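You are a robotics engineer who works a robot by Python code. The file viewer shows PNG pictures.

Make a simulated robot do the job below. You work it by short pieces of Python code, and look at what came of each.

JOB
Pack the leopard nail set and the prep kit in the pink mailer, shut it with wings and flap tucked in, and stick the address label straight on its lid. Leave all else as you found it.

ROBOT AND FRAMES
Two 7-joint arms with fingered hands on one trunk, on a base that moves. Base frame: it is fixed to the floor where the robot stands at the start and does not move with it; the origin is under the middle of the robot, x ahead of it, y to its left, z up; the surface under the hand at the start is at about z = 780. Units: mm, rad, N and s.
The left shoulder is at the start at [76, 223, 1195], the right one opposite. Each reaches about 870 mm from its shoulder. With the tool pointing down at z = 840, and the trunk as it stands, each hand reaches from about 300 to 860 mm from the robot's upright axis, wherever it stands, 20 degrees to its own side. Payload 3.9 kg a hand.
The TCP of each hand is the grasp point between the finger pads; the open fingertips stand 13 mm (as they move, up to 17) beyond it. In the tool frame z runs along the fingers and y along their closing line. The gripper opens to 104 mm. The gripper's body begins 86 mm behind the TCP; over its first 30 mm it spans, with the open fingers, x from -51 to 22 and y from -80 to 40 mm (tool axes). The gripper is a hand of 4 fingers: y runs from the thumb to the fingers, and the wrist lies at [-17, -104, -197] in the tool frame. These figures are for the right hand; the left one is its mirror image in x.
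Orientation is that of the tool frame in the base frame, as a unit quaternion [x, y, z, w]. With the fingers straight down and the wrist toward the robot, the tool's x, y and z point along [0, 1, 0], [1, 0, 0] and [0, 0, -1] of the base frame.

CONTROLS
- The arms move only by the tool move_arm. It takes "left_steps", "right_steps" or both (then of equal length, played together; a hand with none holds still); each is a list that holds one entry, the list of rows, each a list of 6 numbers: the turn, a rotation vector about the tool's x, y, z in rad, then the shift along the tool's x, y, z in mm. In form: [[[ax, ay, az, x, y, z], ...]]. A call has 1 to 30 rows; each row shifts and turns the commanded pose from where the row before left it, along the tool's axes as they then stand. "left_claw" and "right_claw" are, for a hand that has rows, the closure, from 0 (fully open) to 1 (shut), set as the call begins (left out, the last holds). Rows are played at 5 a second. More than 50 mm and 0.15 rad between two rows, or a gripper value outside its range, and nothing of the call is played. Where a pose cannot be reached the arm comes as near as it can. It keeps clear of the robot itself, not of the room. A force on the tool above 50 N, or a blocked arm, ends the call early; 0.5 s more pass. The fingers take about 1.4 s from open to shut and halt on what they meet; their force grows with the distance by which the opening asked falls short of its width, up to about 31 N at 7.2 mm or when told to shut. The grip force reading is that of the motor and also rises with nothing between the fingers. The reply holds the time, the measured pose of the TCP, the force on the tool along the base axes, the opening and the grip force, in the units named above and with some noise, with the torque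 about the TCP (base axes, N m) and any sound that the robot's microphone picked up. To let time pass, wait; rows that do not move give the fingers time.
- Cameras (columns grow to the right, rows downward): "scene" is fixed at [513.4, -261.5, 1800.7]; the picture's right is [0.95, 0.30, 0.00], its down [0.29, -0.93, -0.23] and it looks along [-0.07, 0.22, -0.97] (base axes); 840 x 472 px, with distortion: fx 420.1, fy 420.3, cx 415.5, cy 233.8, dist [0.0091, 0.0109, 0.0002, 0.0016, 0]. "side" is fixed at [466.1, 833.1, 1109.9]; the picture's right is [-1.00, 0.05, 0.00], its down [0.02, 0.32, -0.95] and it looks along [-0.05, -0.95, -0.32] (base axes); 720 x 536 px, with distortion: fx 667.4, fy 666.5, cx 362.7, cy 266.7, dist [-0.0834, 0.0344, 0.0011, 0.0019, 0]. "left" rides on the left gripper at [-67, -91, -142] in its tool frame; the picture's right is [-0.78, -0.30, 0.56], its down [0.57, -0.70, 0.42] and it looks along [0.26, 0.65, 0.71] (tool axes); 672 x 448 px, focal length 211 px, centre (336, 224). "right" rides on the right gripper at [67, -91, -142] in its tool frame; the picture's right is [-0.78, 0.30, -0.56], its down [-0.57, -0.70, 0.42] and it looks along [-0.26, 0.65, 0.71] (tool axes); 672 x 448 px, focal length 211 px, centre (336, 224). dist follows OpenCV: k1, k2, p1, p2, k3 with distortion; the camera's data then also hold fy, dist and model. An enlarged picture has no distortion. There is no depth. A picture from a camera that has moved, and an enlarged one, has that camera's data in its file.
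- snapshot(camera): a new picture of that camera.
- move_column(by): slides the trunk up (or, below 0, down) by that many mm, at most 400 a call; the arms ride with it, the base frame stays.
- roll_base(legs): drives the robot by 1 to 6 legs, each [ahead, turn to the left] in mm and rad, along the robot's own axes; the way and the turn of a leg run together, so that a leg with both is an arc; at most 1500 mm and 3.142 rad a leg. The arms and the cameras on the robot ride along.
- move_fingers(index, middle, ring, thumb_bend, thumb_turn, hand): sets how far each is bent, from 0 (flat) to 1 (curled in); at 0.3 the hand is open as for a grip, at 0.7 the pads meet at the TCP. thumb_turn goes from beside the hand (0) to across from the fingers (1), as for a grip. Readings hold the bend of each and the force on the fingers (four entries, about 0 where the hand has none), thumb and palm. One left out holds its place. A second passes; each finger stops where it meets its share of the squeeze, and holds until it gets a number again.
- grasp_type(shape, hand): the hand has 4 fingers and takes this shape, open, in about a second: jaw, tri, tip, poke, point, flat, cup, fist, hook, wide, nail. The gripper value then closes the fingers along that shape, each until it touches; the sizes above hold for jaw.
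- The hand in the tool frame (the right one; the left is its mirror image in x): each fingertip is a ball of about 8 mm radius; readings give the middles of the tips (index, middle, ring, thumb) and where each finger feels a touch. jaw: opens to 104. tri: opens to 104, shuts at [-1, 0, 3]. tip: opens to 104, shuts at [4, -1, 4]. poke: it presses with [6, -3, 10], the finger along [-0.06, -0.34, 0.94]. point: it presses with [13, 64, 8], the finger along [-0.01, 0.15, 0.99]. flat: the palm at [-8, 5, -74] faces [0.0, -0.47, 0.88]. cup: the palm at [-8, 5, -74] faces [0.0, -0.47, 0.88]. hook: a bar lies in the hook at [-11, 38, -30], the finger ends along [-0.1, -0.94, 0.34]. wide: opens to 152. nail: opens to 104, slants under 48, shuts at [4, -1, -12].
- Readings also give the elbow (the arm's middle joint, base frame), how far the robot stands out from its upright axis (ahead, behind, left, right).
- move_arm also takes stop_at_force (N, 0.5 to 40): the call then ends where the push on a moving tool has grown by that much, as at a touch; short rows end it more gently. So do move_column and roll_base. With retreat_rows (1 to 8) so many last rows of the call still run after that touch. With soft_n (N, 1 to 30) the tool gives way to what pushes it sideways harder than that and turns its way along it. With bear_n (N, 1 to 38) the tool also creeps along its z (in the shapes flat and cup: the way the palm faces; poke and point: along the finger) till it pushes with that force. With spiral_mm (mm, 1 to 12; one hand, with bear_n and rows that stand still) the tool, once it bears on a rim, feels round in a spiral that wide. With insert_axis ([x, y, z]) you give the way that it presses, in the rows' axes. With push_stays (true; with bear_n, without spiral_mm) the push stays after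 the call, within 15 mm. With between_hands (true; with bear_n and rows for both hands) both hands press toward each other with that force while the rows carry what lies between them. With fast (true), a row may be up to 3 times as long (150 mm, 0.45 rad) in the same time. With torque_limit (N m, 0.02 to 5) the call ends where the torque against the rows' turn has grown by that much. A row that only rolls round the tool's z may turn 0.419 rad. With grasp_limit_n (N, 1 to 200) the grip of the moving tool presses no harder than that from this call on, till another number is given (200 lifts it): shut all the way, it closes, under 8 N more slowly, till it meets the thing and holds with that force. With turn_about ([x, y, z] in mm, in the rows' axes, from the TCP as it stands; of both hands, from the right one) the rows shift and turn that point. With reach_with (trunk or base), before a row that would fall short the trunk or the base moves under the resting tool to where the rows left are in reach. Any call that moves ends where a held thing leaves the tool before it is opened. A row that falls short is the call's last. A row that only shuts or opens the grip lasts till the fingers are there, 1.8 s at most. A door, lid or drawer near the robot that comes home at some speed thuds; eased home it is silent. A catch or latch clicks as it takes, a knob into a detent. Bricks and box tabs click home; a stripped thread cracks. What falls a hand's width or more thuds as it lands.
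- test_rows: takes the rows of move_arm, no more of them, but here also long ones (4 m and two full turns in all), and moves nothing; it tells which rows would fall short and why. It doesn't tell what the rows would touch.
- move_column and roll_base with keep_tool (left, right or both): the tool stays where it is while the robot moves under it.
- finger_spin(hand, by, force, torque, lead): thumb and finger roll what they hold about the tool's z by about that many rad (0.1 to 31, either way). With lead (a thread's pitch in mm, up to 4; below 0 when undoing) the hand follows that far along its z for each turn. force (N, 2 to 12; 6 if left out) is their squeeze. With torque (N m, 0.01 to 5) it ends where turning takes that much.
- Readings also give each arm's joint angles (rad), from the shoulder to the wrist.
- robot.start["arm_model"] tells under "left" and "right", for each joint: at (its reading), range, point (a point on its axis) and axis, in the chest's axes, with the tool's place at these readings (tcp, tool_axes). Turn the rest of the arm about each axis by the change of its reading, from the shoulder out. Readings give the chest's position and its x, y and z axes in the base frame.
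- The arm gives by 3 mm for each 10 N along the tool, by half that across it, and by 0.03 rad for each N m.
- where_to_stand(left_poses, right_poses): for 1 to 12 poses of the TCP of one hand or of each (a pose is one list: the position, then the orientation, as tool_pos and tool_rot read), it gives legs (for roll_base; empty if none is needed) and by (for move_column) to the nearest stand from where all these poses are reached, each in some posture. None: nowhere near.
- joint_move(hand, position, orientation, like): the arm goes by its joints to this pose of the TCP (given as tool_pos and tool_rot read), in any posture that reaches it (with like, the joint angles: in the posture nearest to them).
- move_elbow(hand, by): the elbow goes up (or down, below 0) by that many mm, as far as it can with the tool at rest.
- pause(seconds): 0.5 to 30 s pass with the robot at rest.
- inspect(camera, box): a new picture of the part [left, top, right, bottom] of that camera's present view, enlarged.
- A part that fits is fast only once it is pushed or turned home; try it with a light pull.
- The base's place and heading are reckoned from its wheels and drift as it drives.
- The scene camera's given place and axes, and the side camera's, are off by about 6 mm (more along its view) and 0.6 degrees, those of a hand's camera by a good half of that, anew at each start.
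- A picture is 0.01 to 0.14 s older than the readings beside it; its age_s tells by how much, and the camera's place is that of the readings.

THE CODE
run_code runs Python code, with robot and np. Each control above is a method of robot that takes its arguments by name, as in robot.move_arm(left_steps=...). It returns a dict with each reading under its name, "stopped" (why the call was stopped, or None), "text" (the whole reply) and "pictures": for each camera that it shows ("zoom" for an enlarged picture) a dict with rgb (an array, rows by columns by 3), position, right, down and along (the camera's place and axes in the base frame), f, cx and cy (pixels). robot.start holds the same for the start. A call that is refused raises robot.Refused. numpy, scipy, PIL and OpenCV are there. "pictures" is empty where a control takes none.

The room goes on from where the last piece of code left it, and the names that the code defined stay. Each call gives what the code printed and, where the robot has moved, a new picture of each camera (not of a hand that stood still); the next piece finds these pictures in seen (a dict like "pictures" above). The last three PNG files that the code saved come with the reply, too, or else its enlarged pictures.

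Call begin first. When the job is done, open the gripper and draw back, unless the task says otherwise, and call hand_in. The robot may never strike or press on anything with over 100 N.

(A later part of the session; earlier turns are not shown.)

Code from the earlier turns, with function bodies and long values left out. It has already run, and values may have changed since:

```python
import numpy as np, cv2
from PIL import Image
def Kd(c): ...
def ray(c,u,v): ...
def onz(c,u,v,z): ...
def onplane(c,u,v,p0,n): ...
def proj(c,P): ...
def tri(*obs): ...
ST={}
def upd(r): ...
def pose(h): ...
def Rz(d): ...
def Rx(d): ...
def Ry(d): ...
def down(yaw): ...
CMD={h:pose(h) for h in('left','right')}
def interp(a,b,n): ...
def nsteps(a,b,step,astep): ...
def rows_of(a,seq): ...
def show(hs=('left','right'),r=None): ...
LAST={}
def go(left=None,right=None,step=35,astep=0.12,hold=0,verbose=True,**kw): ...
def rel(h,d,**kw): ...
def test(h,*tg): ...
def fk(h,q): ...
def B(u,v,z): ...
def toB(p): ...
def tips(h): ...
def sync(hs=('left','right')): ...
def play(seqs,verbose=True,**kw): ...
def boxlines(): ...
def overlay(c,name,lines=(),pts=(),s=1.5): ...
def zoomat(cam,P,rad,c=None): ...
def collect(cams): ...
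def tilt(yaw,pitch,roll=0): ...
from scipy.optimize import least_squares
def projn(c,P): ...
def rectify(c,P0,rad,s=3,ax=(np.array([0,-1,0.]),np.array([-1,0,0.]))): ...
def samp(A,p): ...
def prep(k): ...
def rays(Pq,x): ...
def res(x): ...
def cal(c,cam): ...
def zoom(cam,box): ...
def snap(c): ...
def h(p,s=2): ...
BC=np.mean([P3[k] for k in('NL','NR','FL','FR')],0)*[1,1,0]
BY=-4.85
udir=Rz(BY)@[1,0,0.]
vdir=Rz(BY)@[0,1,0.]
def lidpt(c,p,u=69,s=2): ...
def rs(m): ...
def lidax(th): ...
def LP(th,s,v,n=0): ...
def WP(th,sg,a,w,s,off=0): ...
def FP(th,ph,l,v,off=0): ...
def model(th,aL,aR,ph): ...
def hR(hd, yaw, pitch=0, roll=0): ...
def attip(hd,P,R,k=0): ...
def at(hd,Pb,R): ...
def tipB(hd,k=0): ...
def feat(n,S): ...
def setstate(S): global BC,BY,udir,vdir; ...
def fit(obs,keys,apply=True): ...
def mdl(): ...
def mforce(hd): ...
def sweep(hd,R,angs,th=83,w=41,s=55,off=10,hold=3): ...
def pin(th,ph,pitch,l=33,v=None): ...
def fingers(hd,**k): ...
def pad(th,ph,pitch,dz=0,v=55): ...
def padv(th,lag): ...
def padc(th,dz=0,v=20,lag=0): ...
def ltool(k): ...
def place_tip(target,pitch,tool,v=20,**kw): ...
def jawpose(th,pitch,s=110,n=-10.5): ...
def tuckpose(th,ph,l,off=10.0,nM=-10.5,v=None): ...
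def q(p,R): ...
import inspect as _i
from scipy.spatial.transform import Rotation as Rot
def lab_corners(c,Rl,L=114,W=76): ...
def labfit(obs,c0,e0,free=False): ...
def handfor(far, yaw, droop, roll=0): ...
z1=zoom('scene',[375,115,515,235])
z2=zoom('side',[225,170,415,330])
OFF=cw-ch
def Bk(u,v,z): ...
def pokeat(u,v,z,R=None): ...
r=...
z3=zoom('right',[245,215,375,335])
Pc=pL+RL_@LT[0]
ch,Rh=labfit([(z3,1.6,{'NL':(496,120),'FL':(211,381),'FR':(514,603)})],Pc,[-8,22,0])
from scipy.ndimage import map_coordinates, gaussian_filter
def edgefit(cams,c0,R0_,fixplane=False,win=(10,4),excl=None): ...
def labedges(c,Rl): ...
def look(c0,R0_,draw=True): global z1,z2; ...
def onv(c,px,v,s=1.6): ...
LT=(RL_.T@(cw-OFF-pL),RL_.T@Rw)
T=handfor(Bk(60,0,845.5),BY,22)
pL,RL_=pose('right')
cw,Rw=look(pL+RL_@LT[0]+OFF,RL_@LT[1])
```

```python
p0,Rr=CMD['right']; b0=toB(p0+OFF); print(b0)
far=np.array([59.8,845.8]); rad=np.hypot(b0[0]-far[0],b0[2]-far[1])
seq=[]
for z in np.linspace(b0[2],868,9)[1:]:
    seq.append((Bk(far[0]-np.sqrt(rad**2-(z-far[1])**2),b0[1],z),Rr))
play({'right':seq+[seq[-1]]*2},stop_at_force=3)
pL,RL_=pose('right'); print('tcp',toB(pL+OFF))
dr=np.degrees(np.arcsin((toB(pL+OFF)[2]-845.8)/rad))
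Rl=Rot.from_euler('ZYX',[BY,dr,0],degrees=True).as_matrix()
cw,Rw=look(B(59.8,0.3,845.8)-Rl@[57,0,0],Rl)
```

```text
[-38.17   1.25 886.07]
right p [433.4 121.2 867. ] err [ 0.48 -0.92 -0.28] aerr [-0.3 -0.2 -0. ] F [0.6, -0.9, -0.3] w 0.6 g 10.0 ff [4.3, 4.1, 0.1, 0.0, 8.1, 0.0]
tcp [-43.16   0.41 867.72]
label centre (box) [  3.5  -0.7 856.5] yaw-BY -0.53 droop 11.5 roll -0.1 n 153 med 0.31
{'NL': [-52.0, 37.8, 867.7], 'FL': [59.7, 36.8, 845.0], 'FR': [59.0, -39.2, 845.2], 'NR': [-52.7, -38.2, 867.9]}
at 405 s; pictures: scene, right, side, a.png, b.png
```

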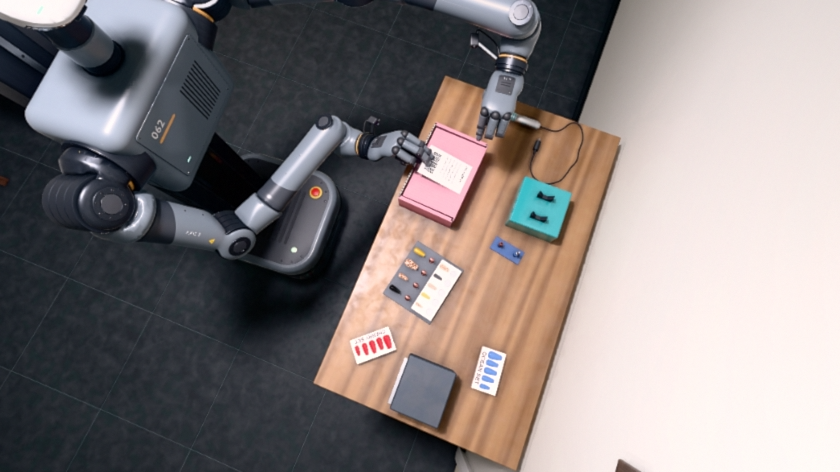

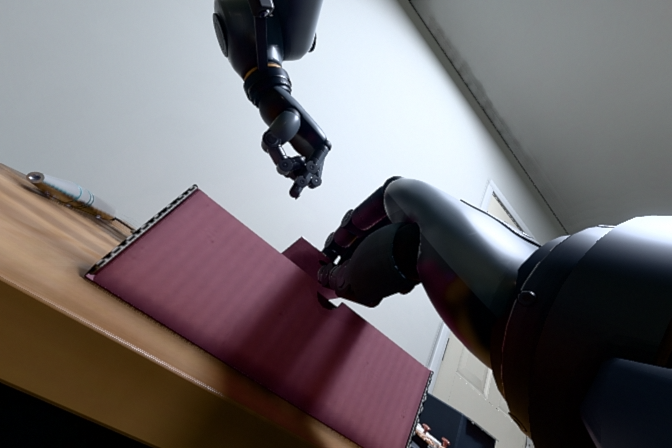

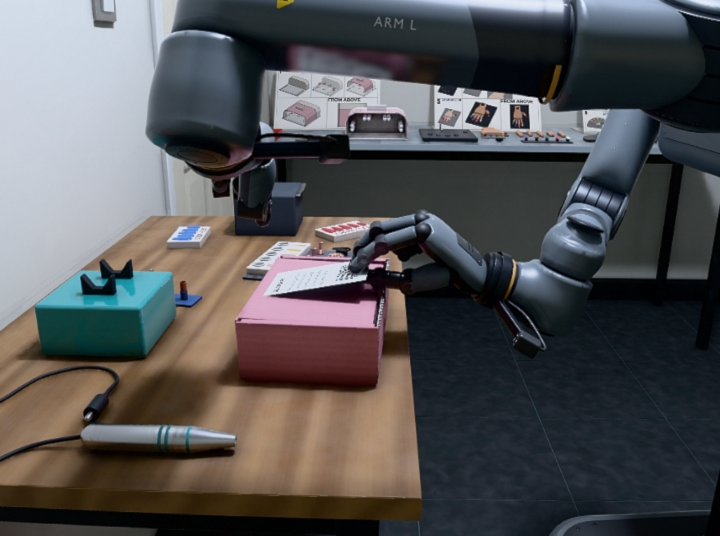

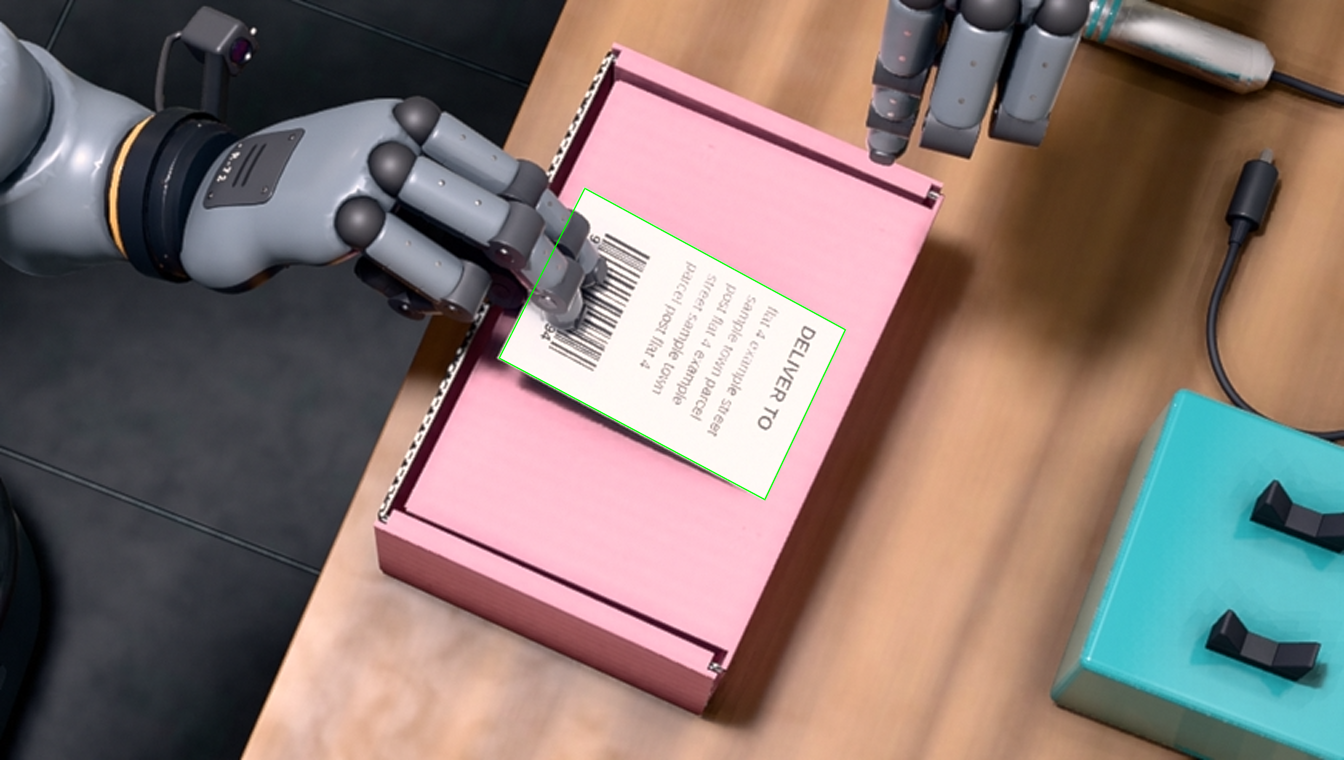

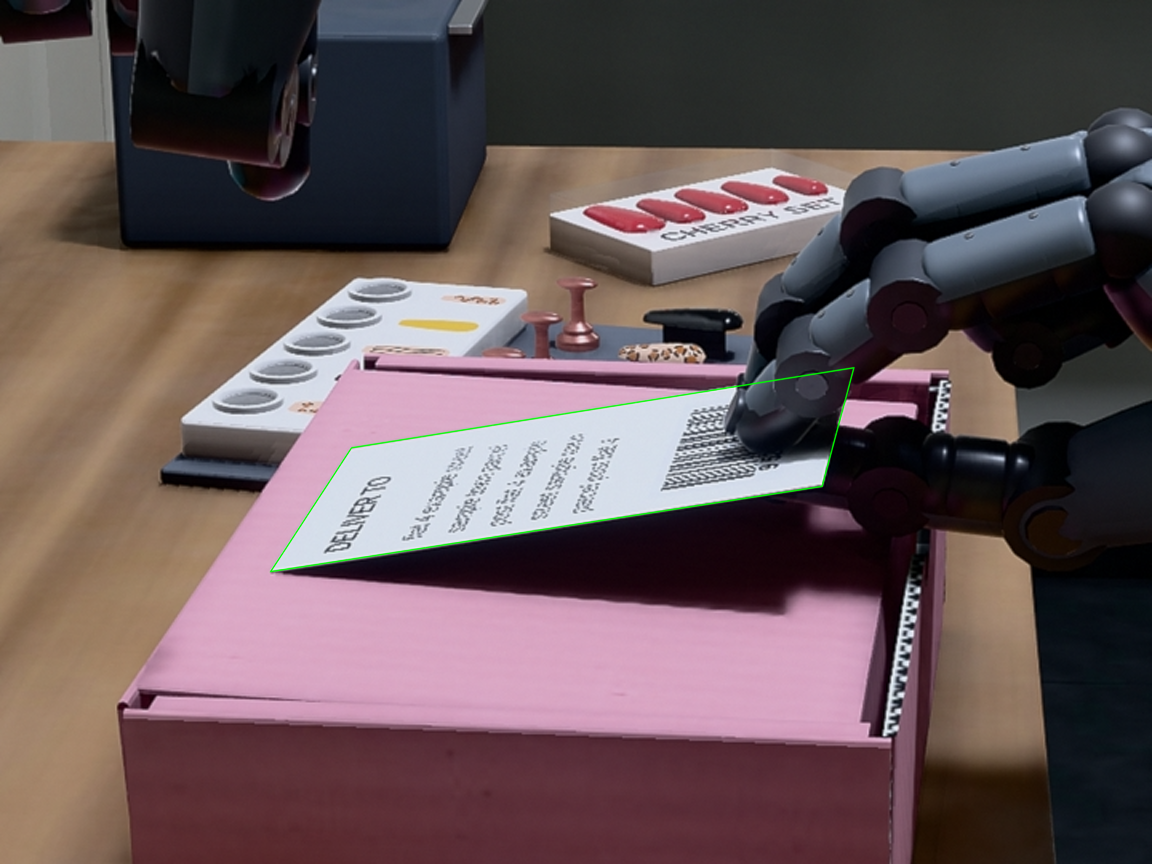

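```python
go(left=pokeat(51,-1,900),step=20)
go(left=pokeat(51,-1,862),step=10,hold=2)
print(toB(tips('left')[0]+OFF))
r=go(left=pokeat(51,-1,850),step=1.0,stop_at_force=1.2); print(r['stopped'])
print(toB(tips('left')[0]+OFF),ST['left_touch'],ST['left_finger forces'])
cw,Rw=look(cw,Rw)
```

```text
left p [532.1 108.  901.8] err [-1.46 -0.85 -0.39] aerr [-0.2 -0.1 -0.3] F [0.1, 0.5, 0.3] w 0.0 g 0.0 ff [0.0, 0.1, 0.1, 0.0, 0.0, 0.0]
left p [533.3 108.2 864.5] err [-0.26 -0.65  0.31] aerr [-0.2 -0.1 -0.3] F [0.1, 0.0, 0.3] w 0.0 g 0.1 ff [0.1, 0.1, 0.0, 0.0, 0.0, 0.1]
[ 51.53  -1.07 862.97]
left p [532.1 110.  857.1] err [0. 0. 0.] aerr [0. 0. 0.] F [0.3, -0.8, 1.0] w 0.0 g 0.2 ff [1.0, 0.0, 0.1, 0.0, 0.0, 0.0]
STOPPED stopped in row 9 (left hand): the force on the tool changed by as much as was asked; the commanded pose now lies on the row's line, as far along as the tool got
stopped in row 9 (left hand): the force on the tool changed by as much as was asked; the commanded pose now lies on the row's line, as far along as the tool got
[ 50.09   0.55 855.57] [[-8.6, -4.5, 8.6], None, None, None] [1.0, 0.0, 0.1, 0.0, 0.0, 0.0]
label centre (box) [  3.1  -1.2 856.5] yaw-BY -0.79 droop 11.9 roll -0.3 n 113 med 0.37
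{'NL': [-52.2, 37.5, 868.1], 'FL': [59.3, 36.0, 844.6], 'FR': [58.4, -40.0, 845.0], 'NR': [-53.2, -38.4, 868.4]}
at 410 s; pictures: scene, left, side, a.png, b.png
```

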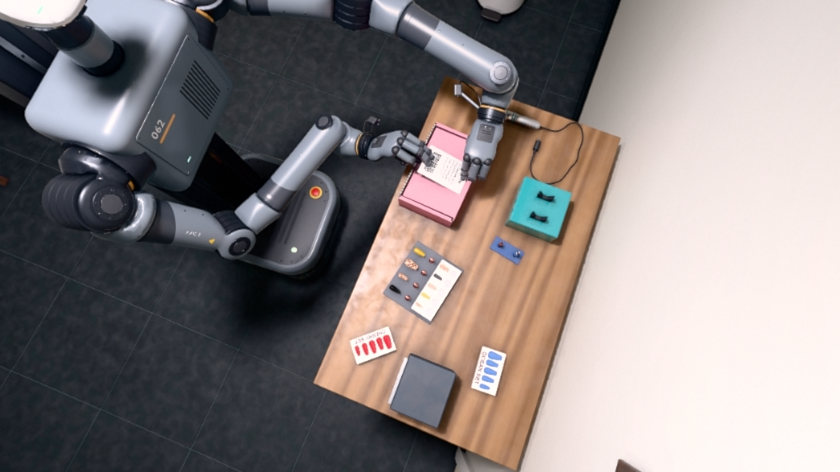

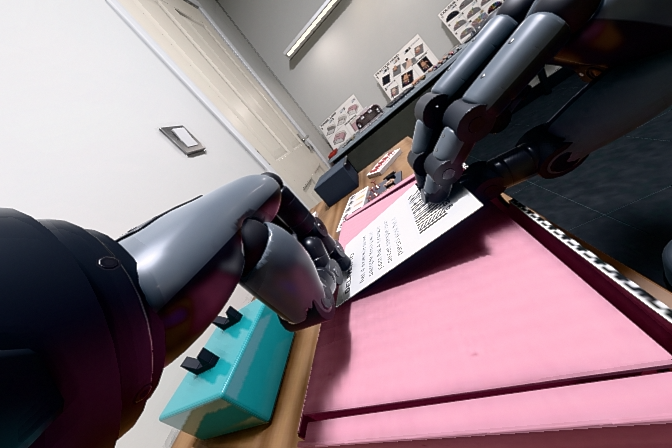

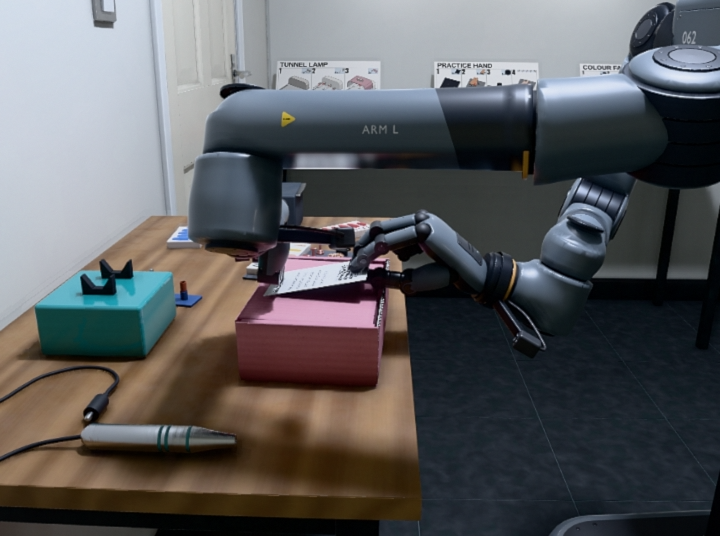

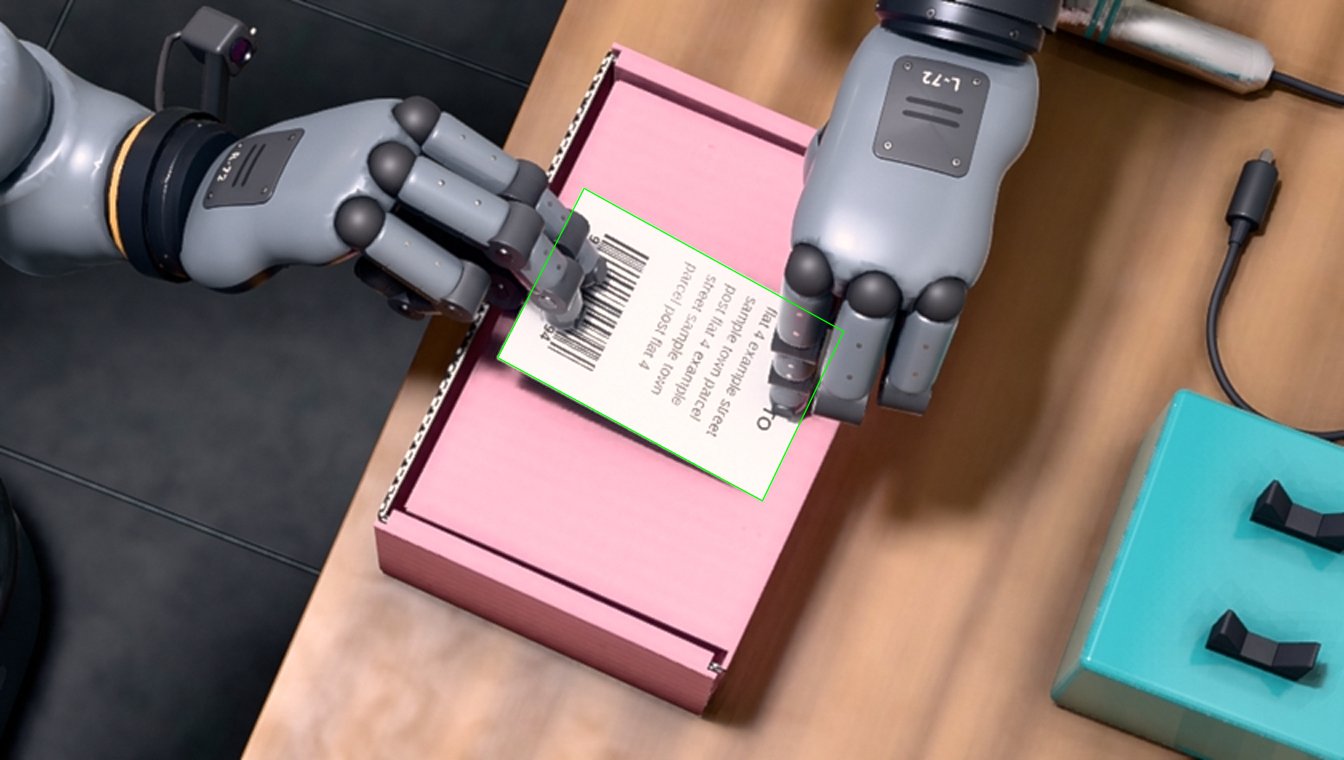

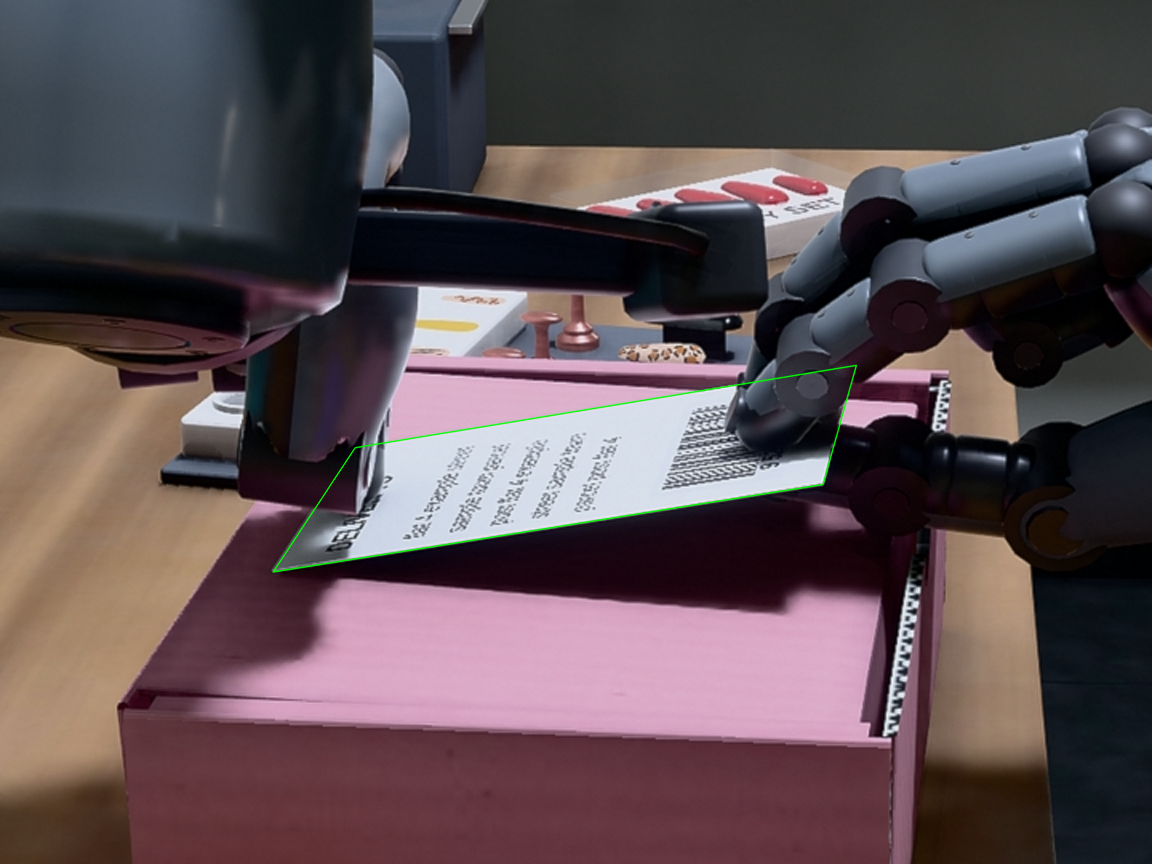

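```python
go(right=(CMD['right'][0]-1.3*vdir,None),step=1,hold=2)
r=play({'left':[CMD['left']]*5},bear_n=2.5,push_stays=True); print([l for l in r['text'].split('\n') if 'press' in l or 'push' in l])
cw,Rw=look(cw,Rw)
fingers('right',index=0.58,middle=0.58)
print(ST['right_finger forces'],ST['left_finger forces'],ST['left_force'])
cw,Rw=look(cw,Rw)
```

```text
right p [432.3 120.1 867.6] err [-0.43 -0.73  0.32] aerr [-0.3 -0.2  0.1] F [-0.4, 0.0, -0.6] w 1.2 g 10.2 ff [4.5, 3.7, 0.1, 0.0, 8.2, 0.1]
left p [532. 110. 857.] err [0. 0. 0.] aerr [0. 0. 0.] F [0.4, -0.9, 3.0] w 0.0 g 0.1 ff [2.6, 0.0, 0.0, 0.0, 0.1, 0.0]
['left_still pressing with: 2.5']
label centre (box) [  3.2  -1.7 856.4] yaw-BY -0.49 droop 11.8 roll -0.3 n 114 med 0.37
{'NL': [-52.3, 36.8, 868.0], 'FL': [59.2, 35.9, 844.6], 'FR': [58.7, -40.1, 844.9], 'NR': [-52.9, -39.2, 868.3]}
right [0.59, 0.59, 1.0, 0.67, 1.0] [[9.2, 22.9, 2.6], [-10.7, 22.0, 2.8], [-30.0, -4.3, -64.9], [0.3, -7.6, 1.9]]
[0.1, 0.0, 0.0, 0.0, 0.4, 0.0] [3.2, 0.0, 0.0, 0.0, 0.0, 0.0] [0.6, 0.6, 3.6]
label centre (box) [  3.3  -1.5 857.4] yaw-BY -0.37 droop 12.8 roll -0.3 n 119 med 0.26
{'NL': [-52.1, 36.9, 869.8], 'FL': [59.1, 36.1, 844.6], 'FR': [58.7, -39.9, 844.9], 'NR': [-52.5, -39.1, 870.1]}
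at 415 s; pictures: scene, right, side, a.png, b.png
```

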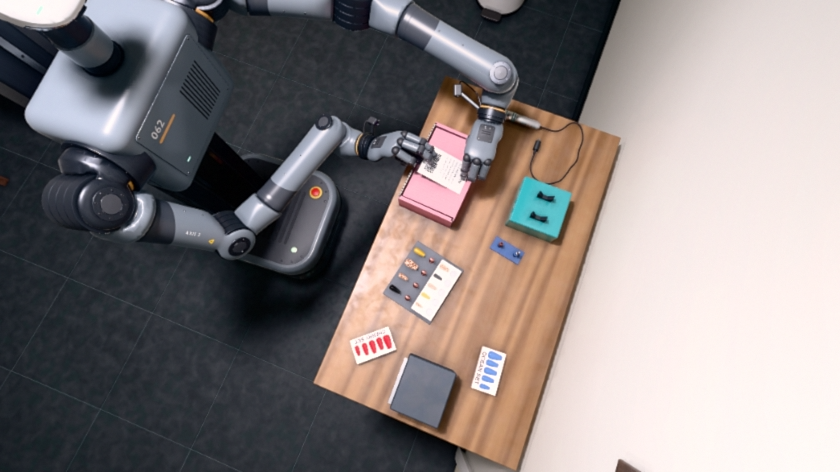

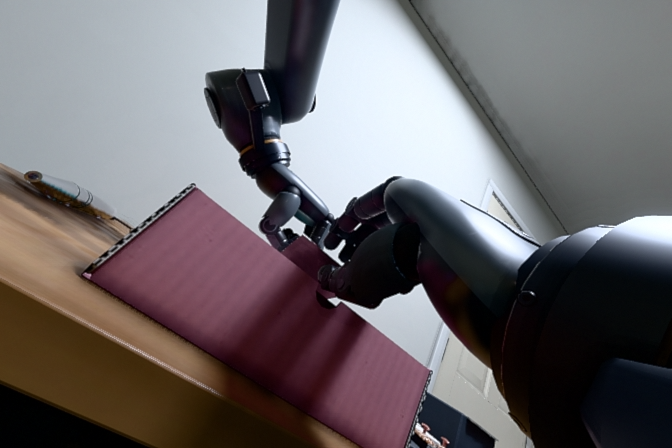

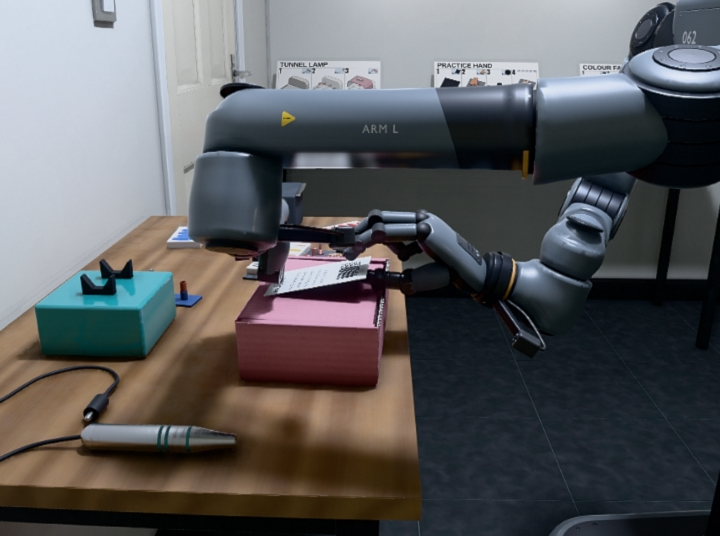

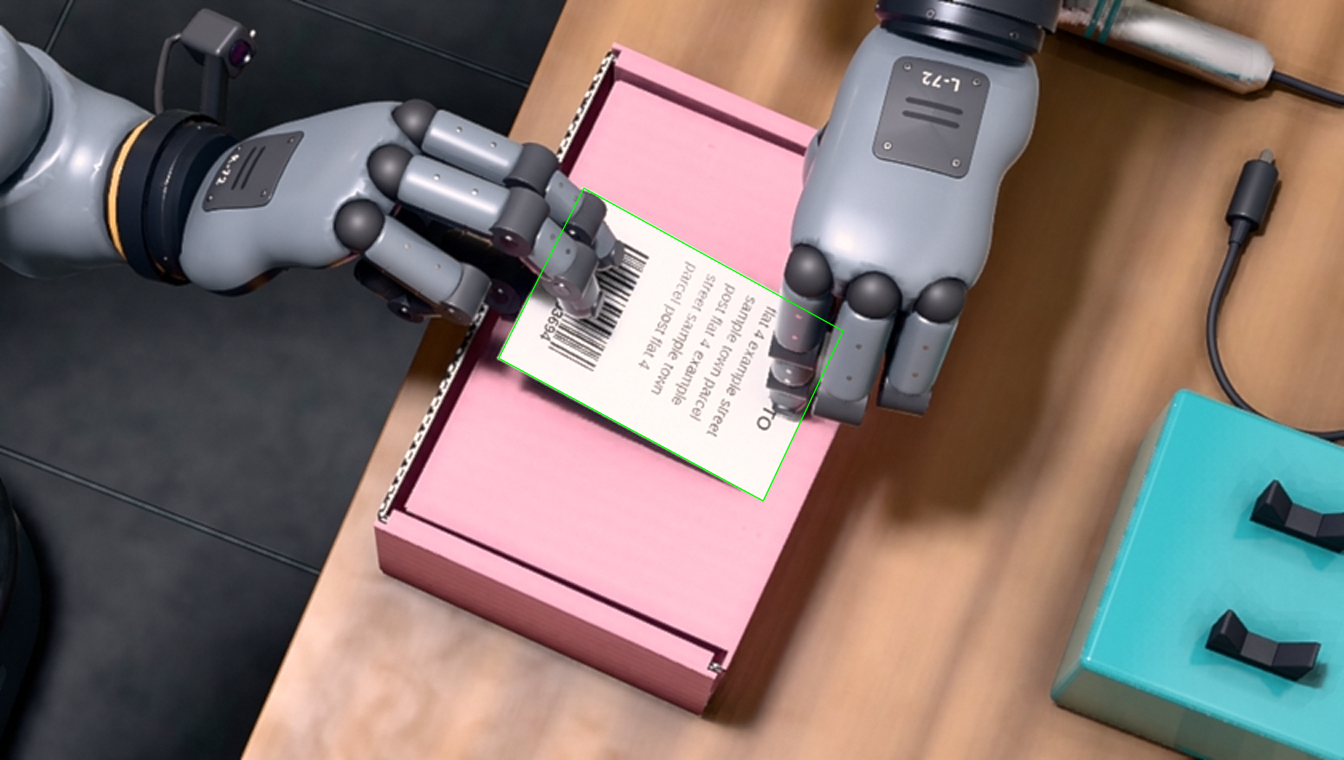

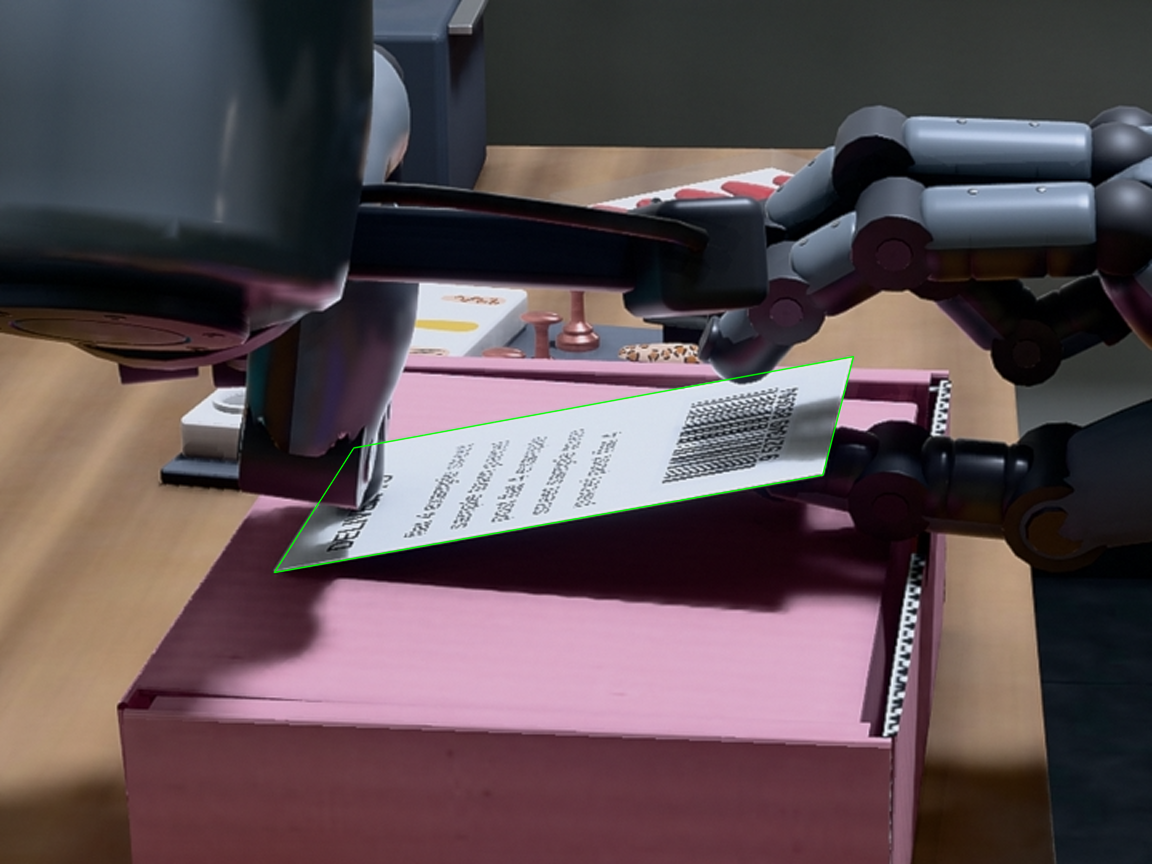

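```python
go(right=(CMD['right'][0]-9*udir,None),step=1.0)
print(ST['left_finger forces'],ST['left_force'])
cw,Rw=look(cw,Rw)
go(right=(CMD['right'][0]-16*udir+[0,0,-2],None),step=1.0,hold=3)
print(ST['left_finger forces'],ST['left_force'], LAST['r']['text'][-600:])
Rl=Rot.from_euler('ZYX',[BY,-2,0],degrees=True).as_matrix()
cw,Rw=look(B(59,-2,845)-Rl@[57,0,0],Rl)
```

```text
right p [424.  120.4 866.1] err [ 0.18 -1.69 -1.18] aerr [-0.2 -0.3  0.1] F [0.4, -0.2, -0.7] w 16.8 g 0.1 ff [0.0, 0.1, 0.1, 0.1, 0.3, 0.1]
[2.9, 0.0, 0.0, 0.0, 0.1, 0.1] [0.5, -1.7, 2.3]
label centre (box) [  2.8  -1.1 856.6] yaw-BY -0.46 droop 12.1 roll -0.3 n 122 med 0.27
{'NL': [-52.7, 37.3, 868.4], 'FL': [58.8, 36.4, 844.5], 'FR': [58.3, -39.6, 844.9], 'NR': [-53.2, -38.7, 868.8]}
right p [405.5 122.4 864.6] err [-2.48 -1.93 -0.68] aerr [-0.3 -0.3 -0.1] F [-1.5, -0.4, 0.4] w 18.0 g 0.0 ff [0.0, 0.0, 0.0, 0.0, 0.0, 0.1]
[1.4, 0.0, 0.1, 0.0, 0.0, 0.1] [0.1, 0.1, 1.5] end: [0.57, 0.57, 1.0, 0.67, 1.0]
right_finger forces: [0.0, 0.0, 0.0, 0.0, 0.0, 0.1]
right_fingertips: [[9.0, 24.7, 3.7], [-11.2, 25.1, 4.0], [-30.0, -4.3, -64.9], [0.3, -7.6, 1.9]]
right_joint angles: [0.326, -0.007, -1.061, 1.621, 1.552, 1.216, -1.763]
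right_elbow: [31.7, -192.6, 847.4]
right joints allow a turn about the tool's z of: [0.175, -1.222]
trunk travel left (down, up): [-569.0, 371.0]
robot x, y, heading: [-142.2, 4.3, -0.01]
stands out: [725.0, 235.0, 405.0, 286.0]
chest position: [-145.4, 0.6, 1116.2]
chest axes: [[1.0, -0.0084, 0.0], [0.0084, 1.0, -0.0001], [0.0, 0.0001, 1.0]]
label centre (box) [  1.4  -1.2 843.2] yaw-BY -0.67 droop -1.6 roll 0.1 n 134 med 0.26
{'NL': [-55.1, 37.5, 841.7], 'FL': [58.8, 36.2, 844.8], 'FR': [57.9, -39.8, 844.7], 'NR': [-56.0, -38.5, 841.6]}
at 422 s; pictures: scene, right, left, side, a.png, b.png
```

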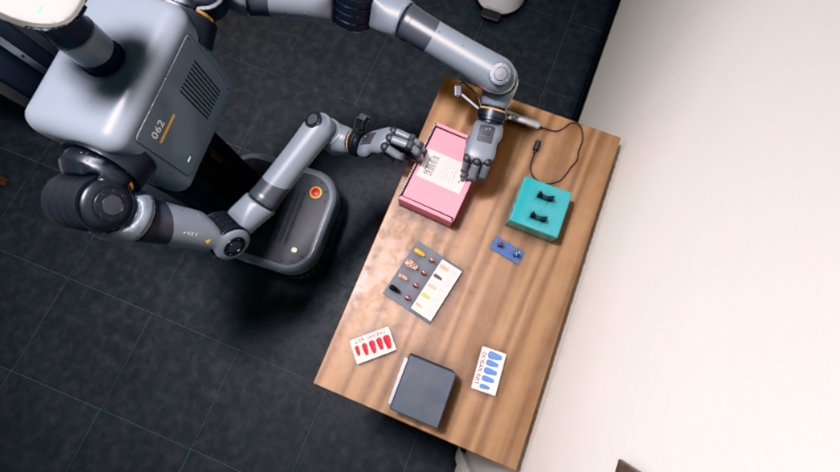

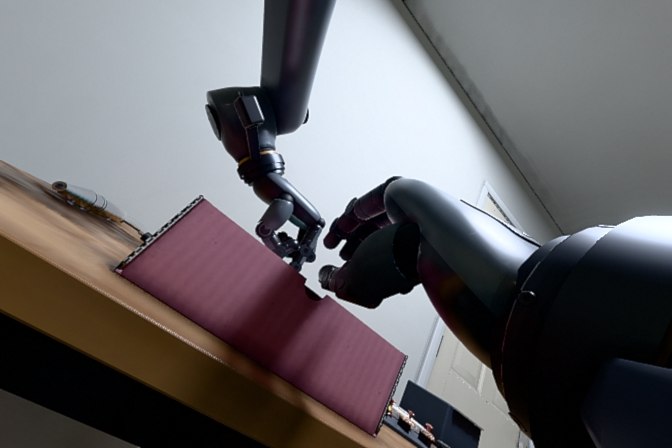

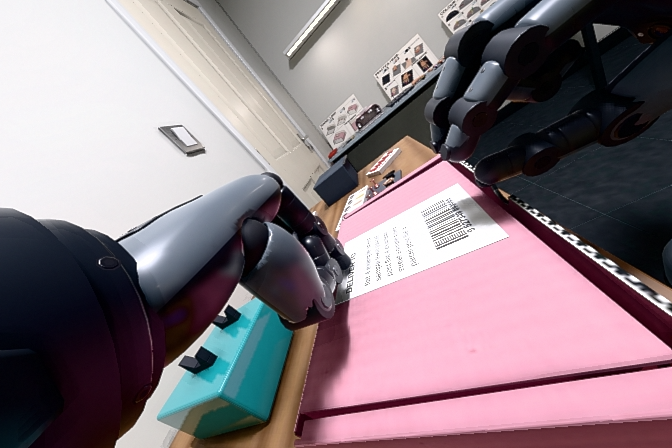

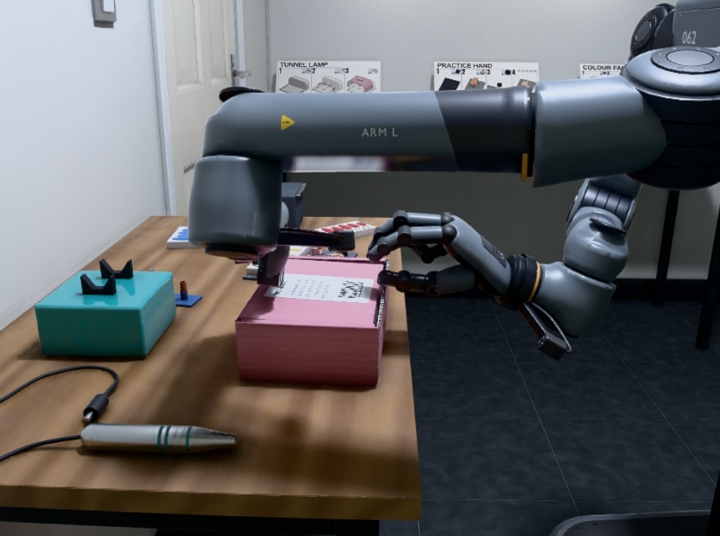

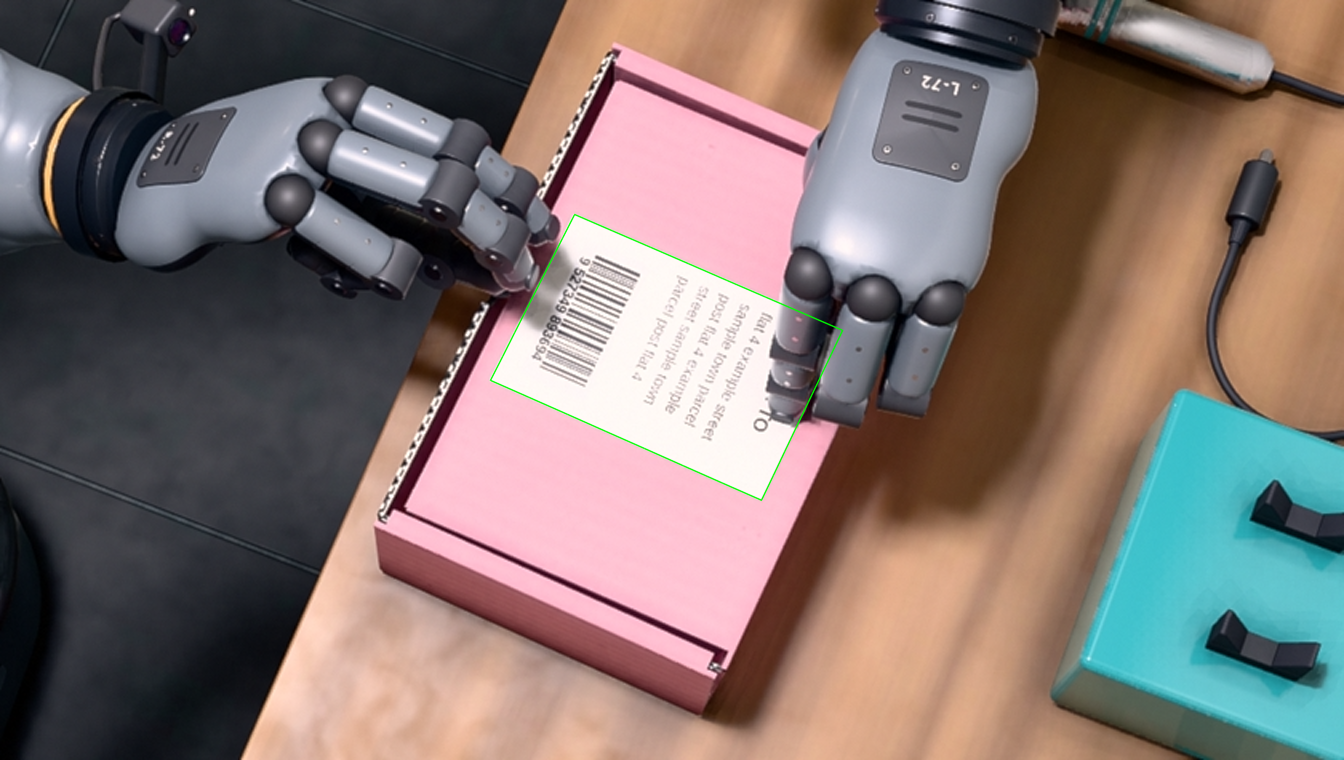

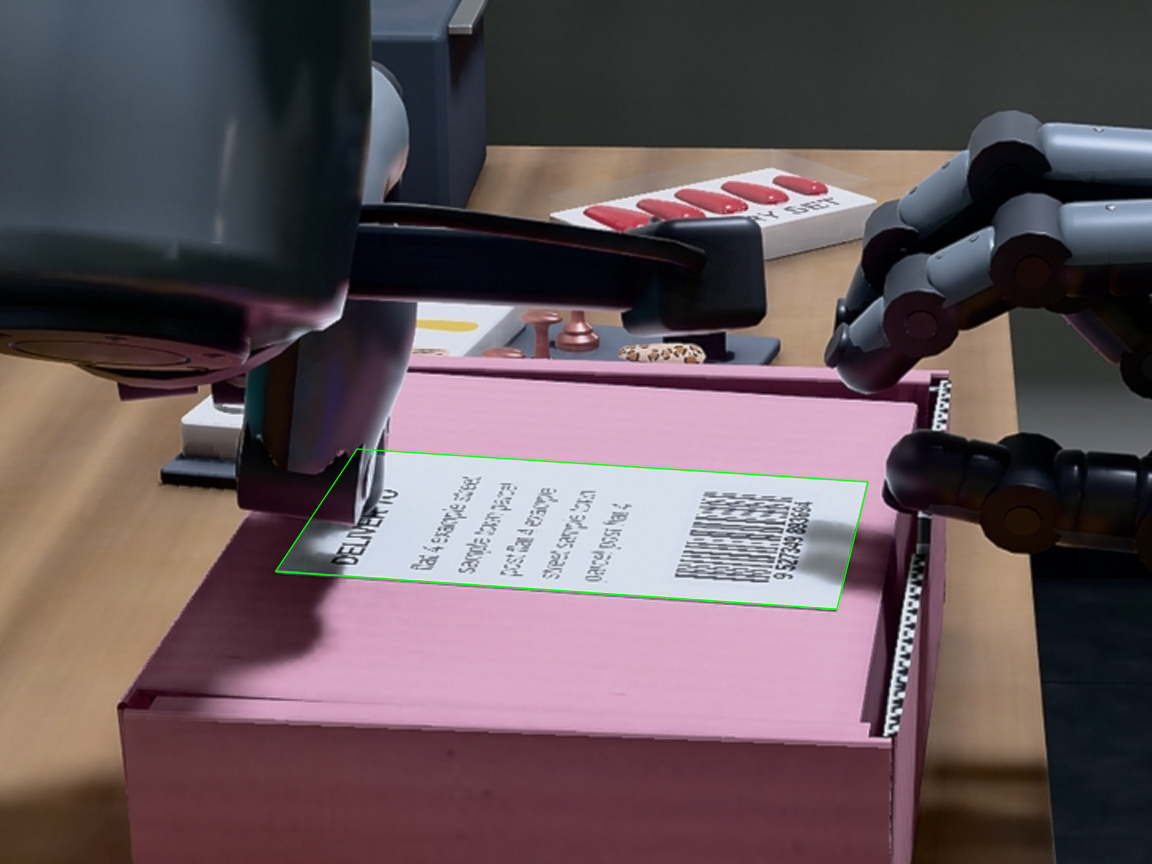

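```python
go(right=(CMD['right'][0]-50*udir+[0,0,5],None),step=12)
go(right=(Bk(-140,-170,960),None),step=30)
sync(['left'])
r=play({'left':[CMD['left']]*10},bear_n=6); print(toB(tips('left')[0]+OFF))
go(left=(CMD['left'][0]+[0,0,15],None),step=6)
def press(u,v,F=6,n=7,R=None):
    zt=844.8-(58-u)*0.04+8
    go(left=pokeat(u,v,zt+10,R),step=20,verbose=False)
    go(left=pokeat(u,v,zt+3,R),step=4,verbose=False,hold=1)
    r=go(left=pokeat(u,v,zt-8,R),step=1.0,stop_at_force=F,verbose=False)
    upd(robot.pause(seconds=1.0))
    print((u,v),'tip',toB(tips('left')[0]+OFF).round(1),'F',ST['left_mean force'],ST['left_finger forces'][0],bool(r['stopped']),[l for l in r['text'].split('\n') if 'sound' in l])
    go(left=pokeat(u,v,zt+10,R),step=6,verbose=False)
press(2,-1,6)
cw,Rw=look(cw,Rw)
```

```text
right p [356.6 129.1 870.5] err [-1.87 -2.24  0.22] aerr [-0.3 -0.3 -0.1] F [0.7, -1.3, 0.2] w 18.0 g 0.1 ff [0.1, 0.0, 0.1, 0.0, 0.0, 0.0]
right p [312.2 -34.9 960. ] err [-1.44 -0.94  0.72] aerr [-0.2 -0.4  0.1] F [0.2, -0.5, 0.6] w 18.0 g 0.0 ff [0.0, 0.1, 0.1, 0.0, 0.1, 0.0]
left p [531.6 109.7 854. ] err [0. 0. 0.] aerr [0. 0. 0.] F [0.7, 0.7, 6.1] w 0.0 g 0.0 ff [6.2, 0.1, 0.0, 0.0, 0.0, 0.1]
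[ 48.59   0.43 851.2 ]
left p [532.1 110.1 865.3] err [ 0.5  0.4 -3.7] aerr [0.1 0.1 0.1] F [0.7, 0.4, 0.4] w 0.0 g 0.0 ff [0.0, 0.0, 0.0, 0.1, 0.1, 0.0]
(2, -1) tip [  2.4  -0.6 850.6] F [-0.02, 0.06, 1.95] 2.0 True []
label centre (box) [  1.4  -1.2 843.2] yaw-BY -0.52 droop -1.8 roll 0.1 n 166 med 0.22
{'NL': [-55.2, 37.3, 841.4], 'FL': [58.7, 36.3, 845.0], 'FR': [58.1, -39.7, 844.9], 'NR': [-55.9, -38.7, 841.3]}
at 435 s; pictures: scene, right, left, side, a.png, b.png
```

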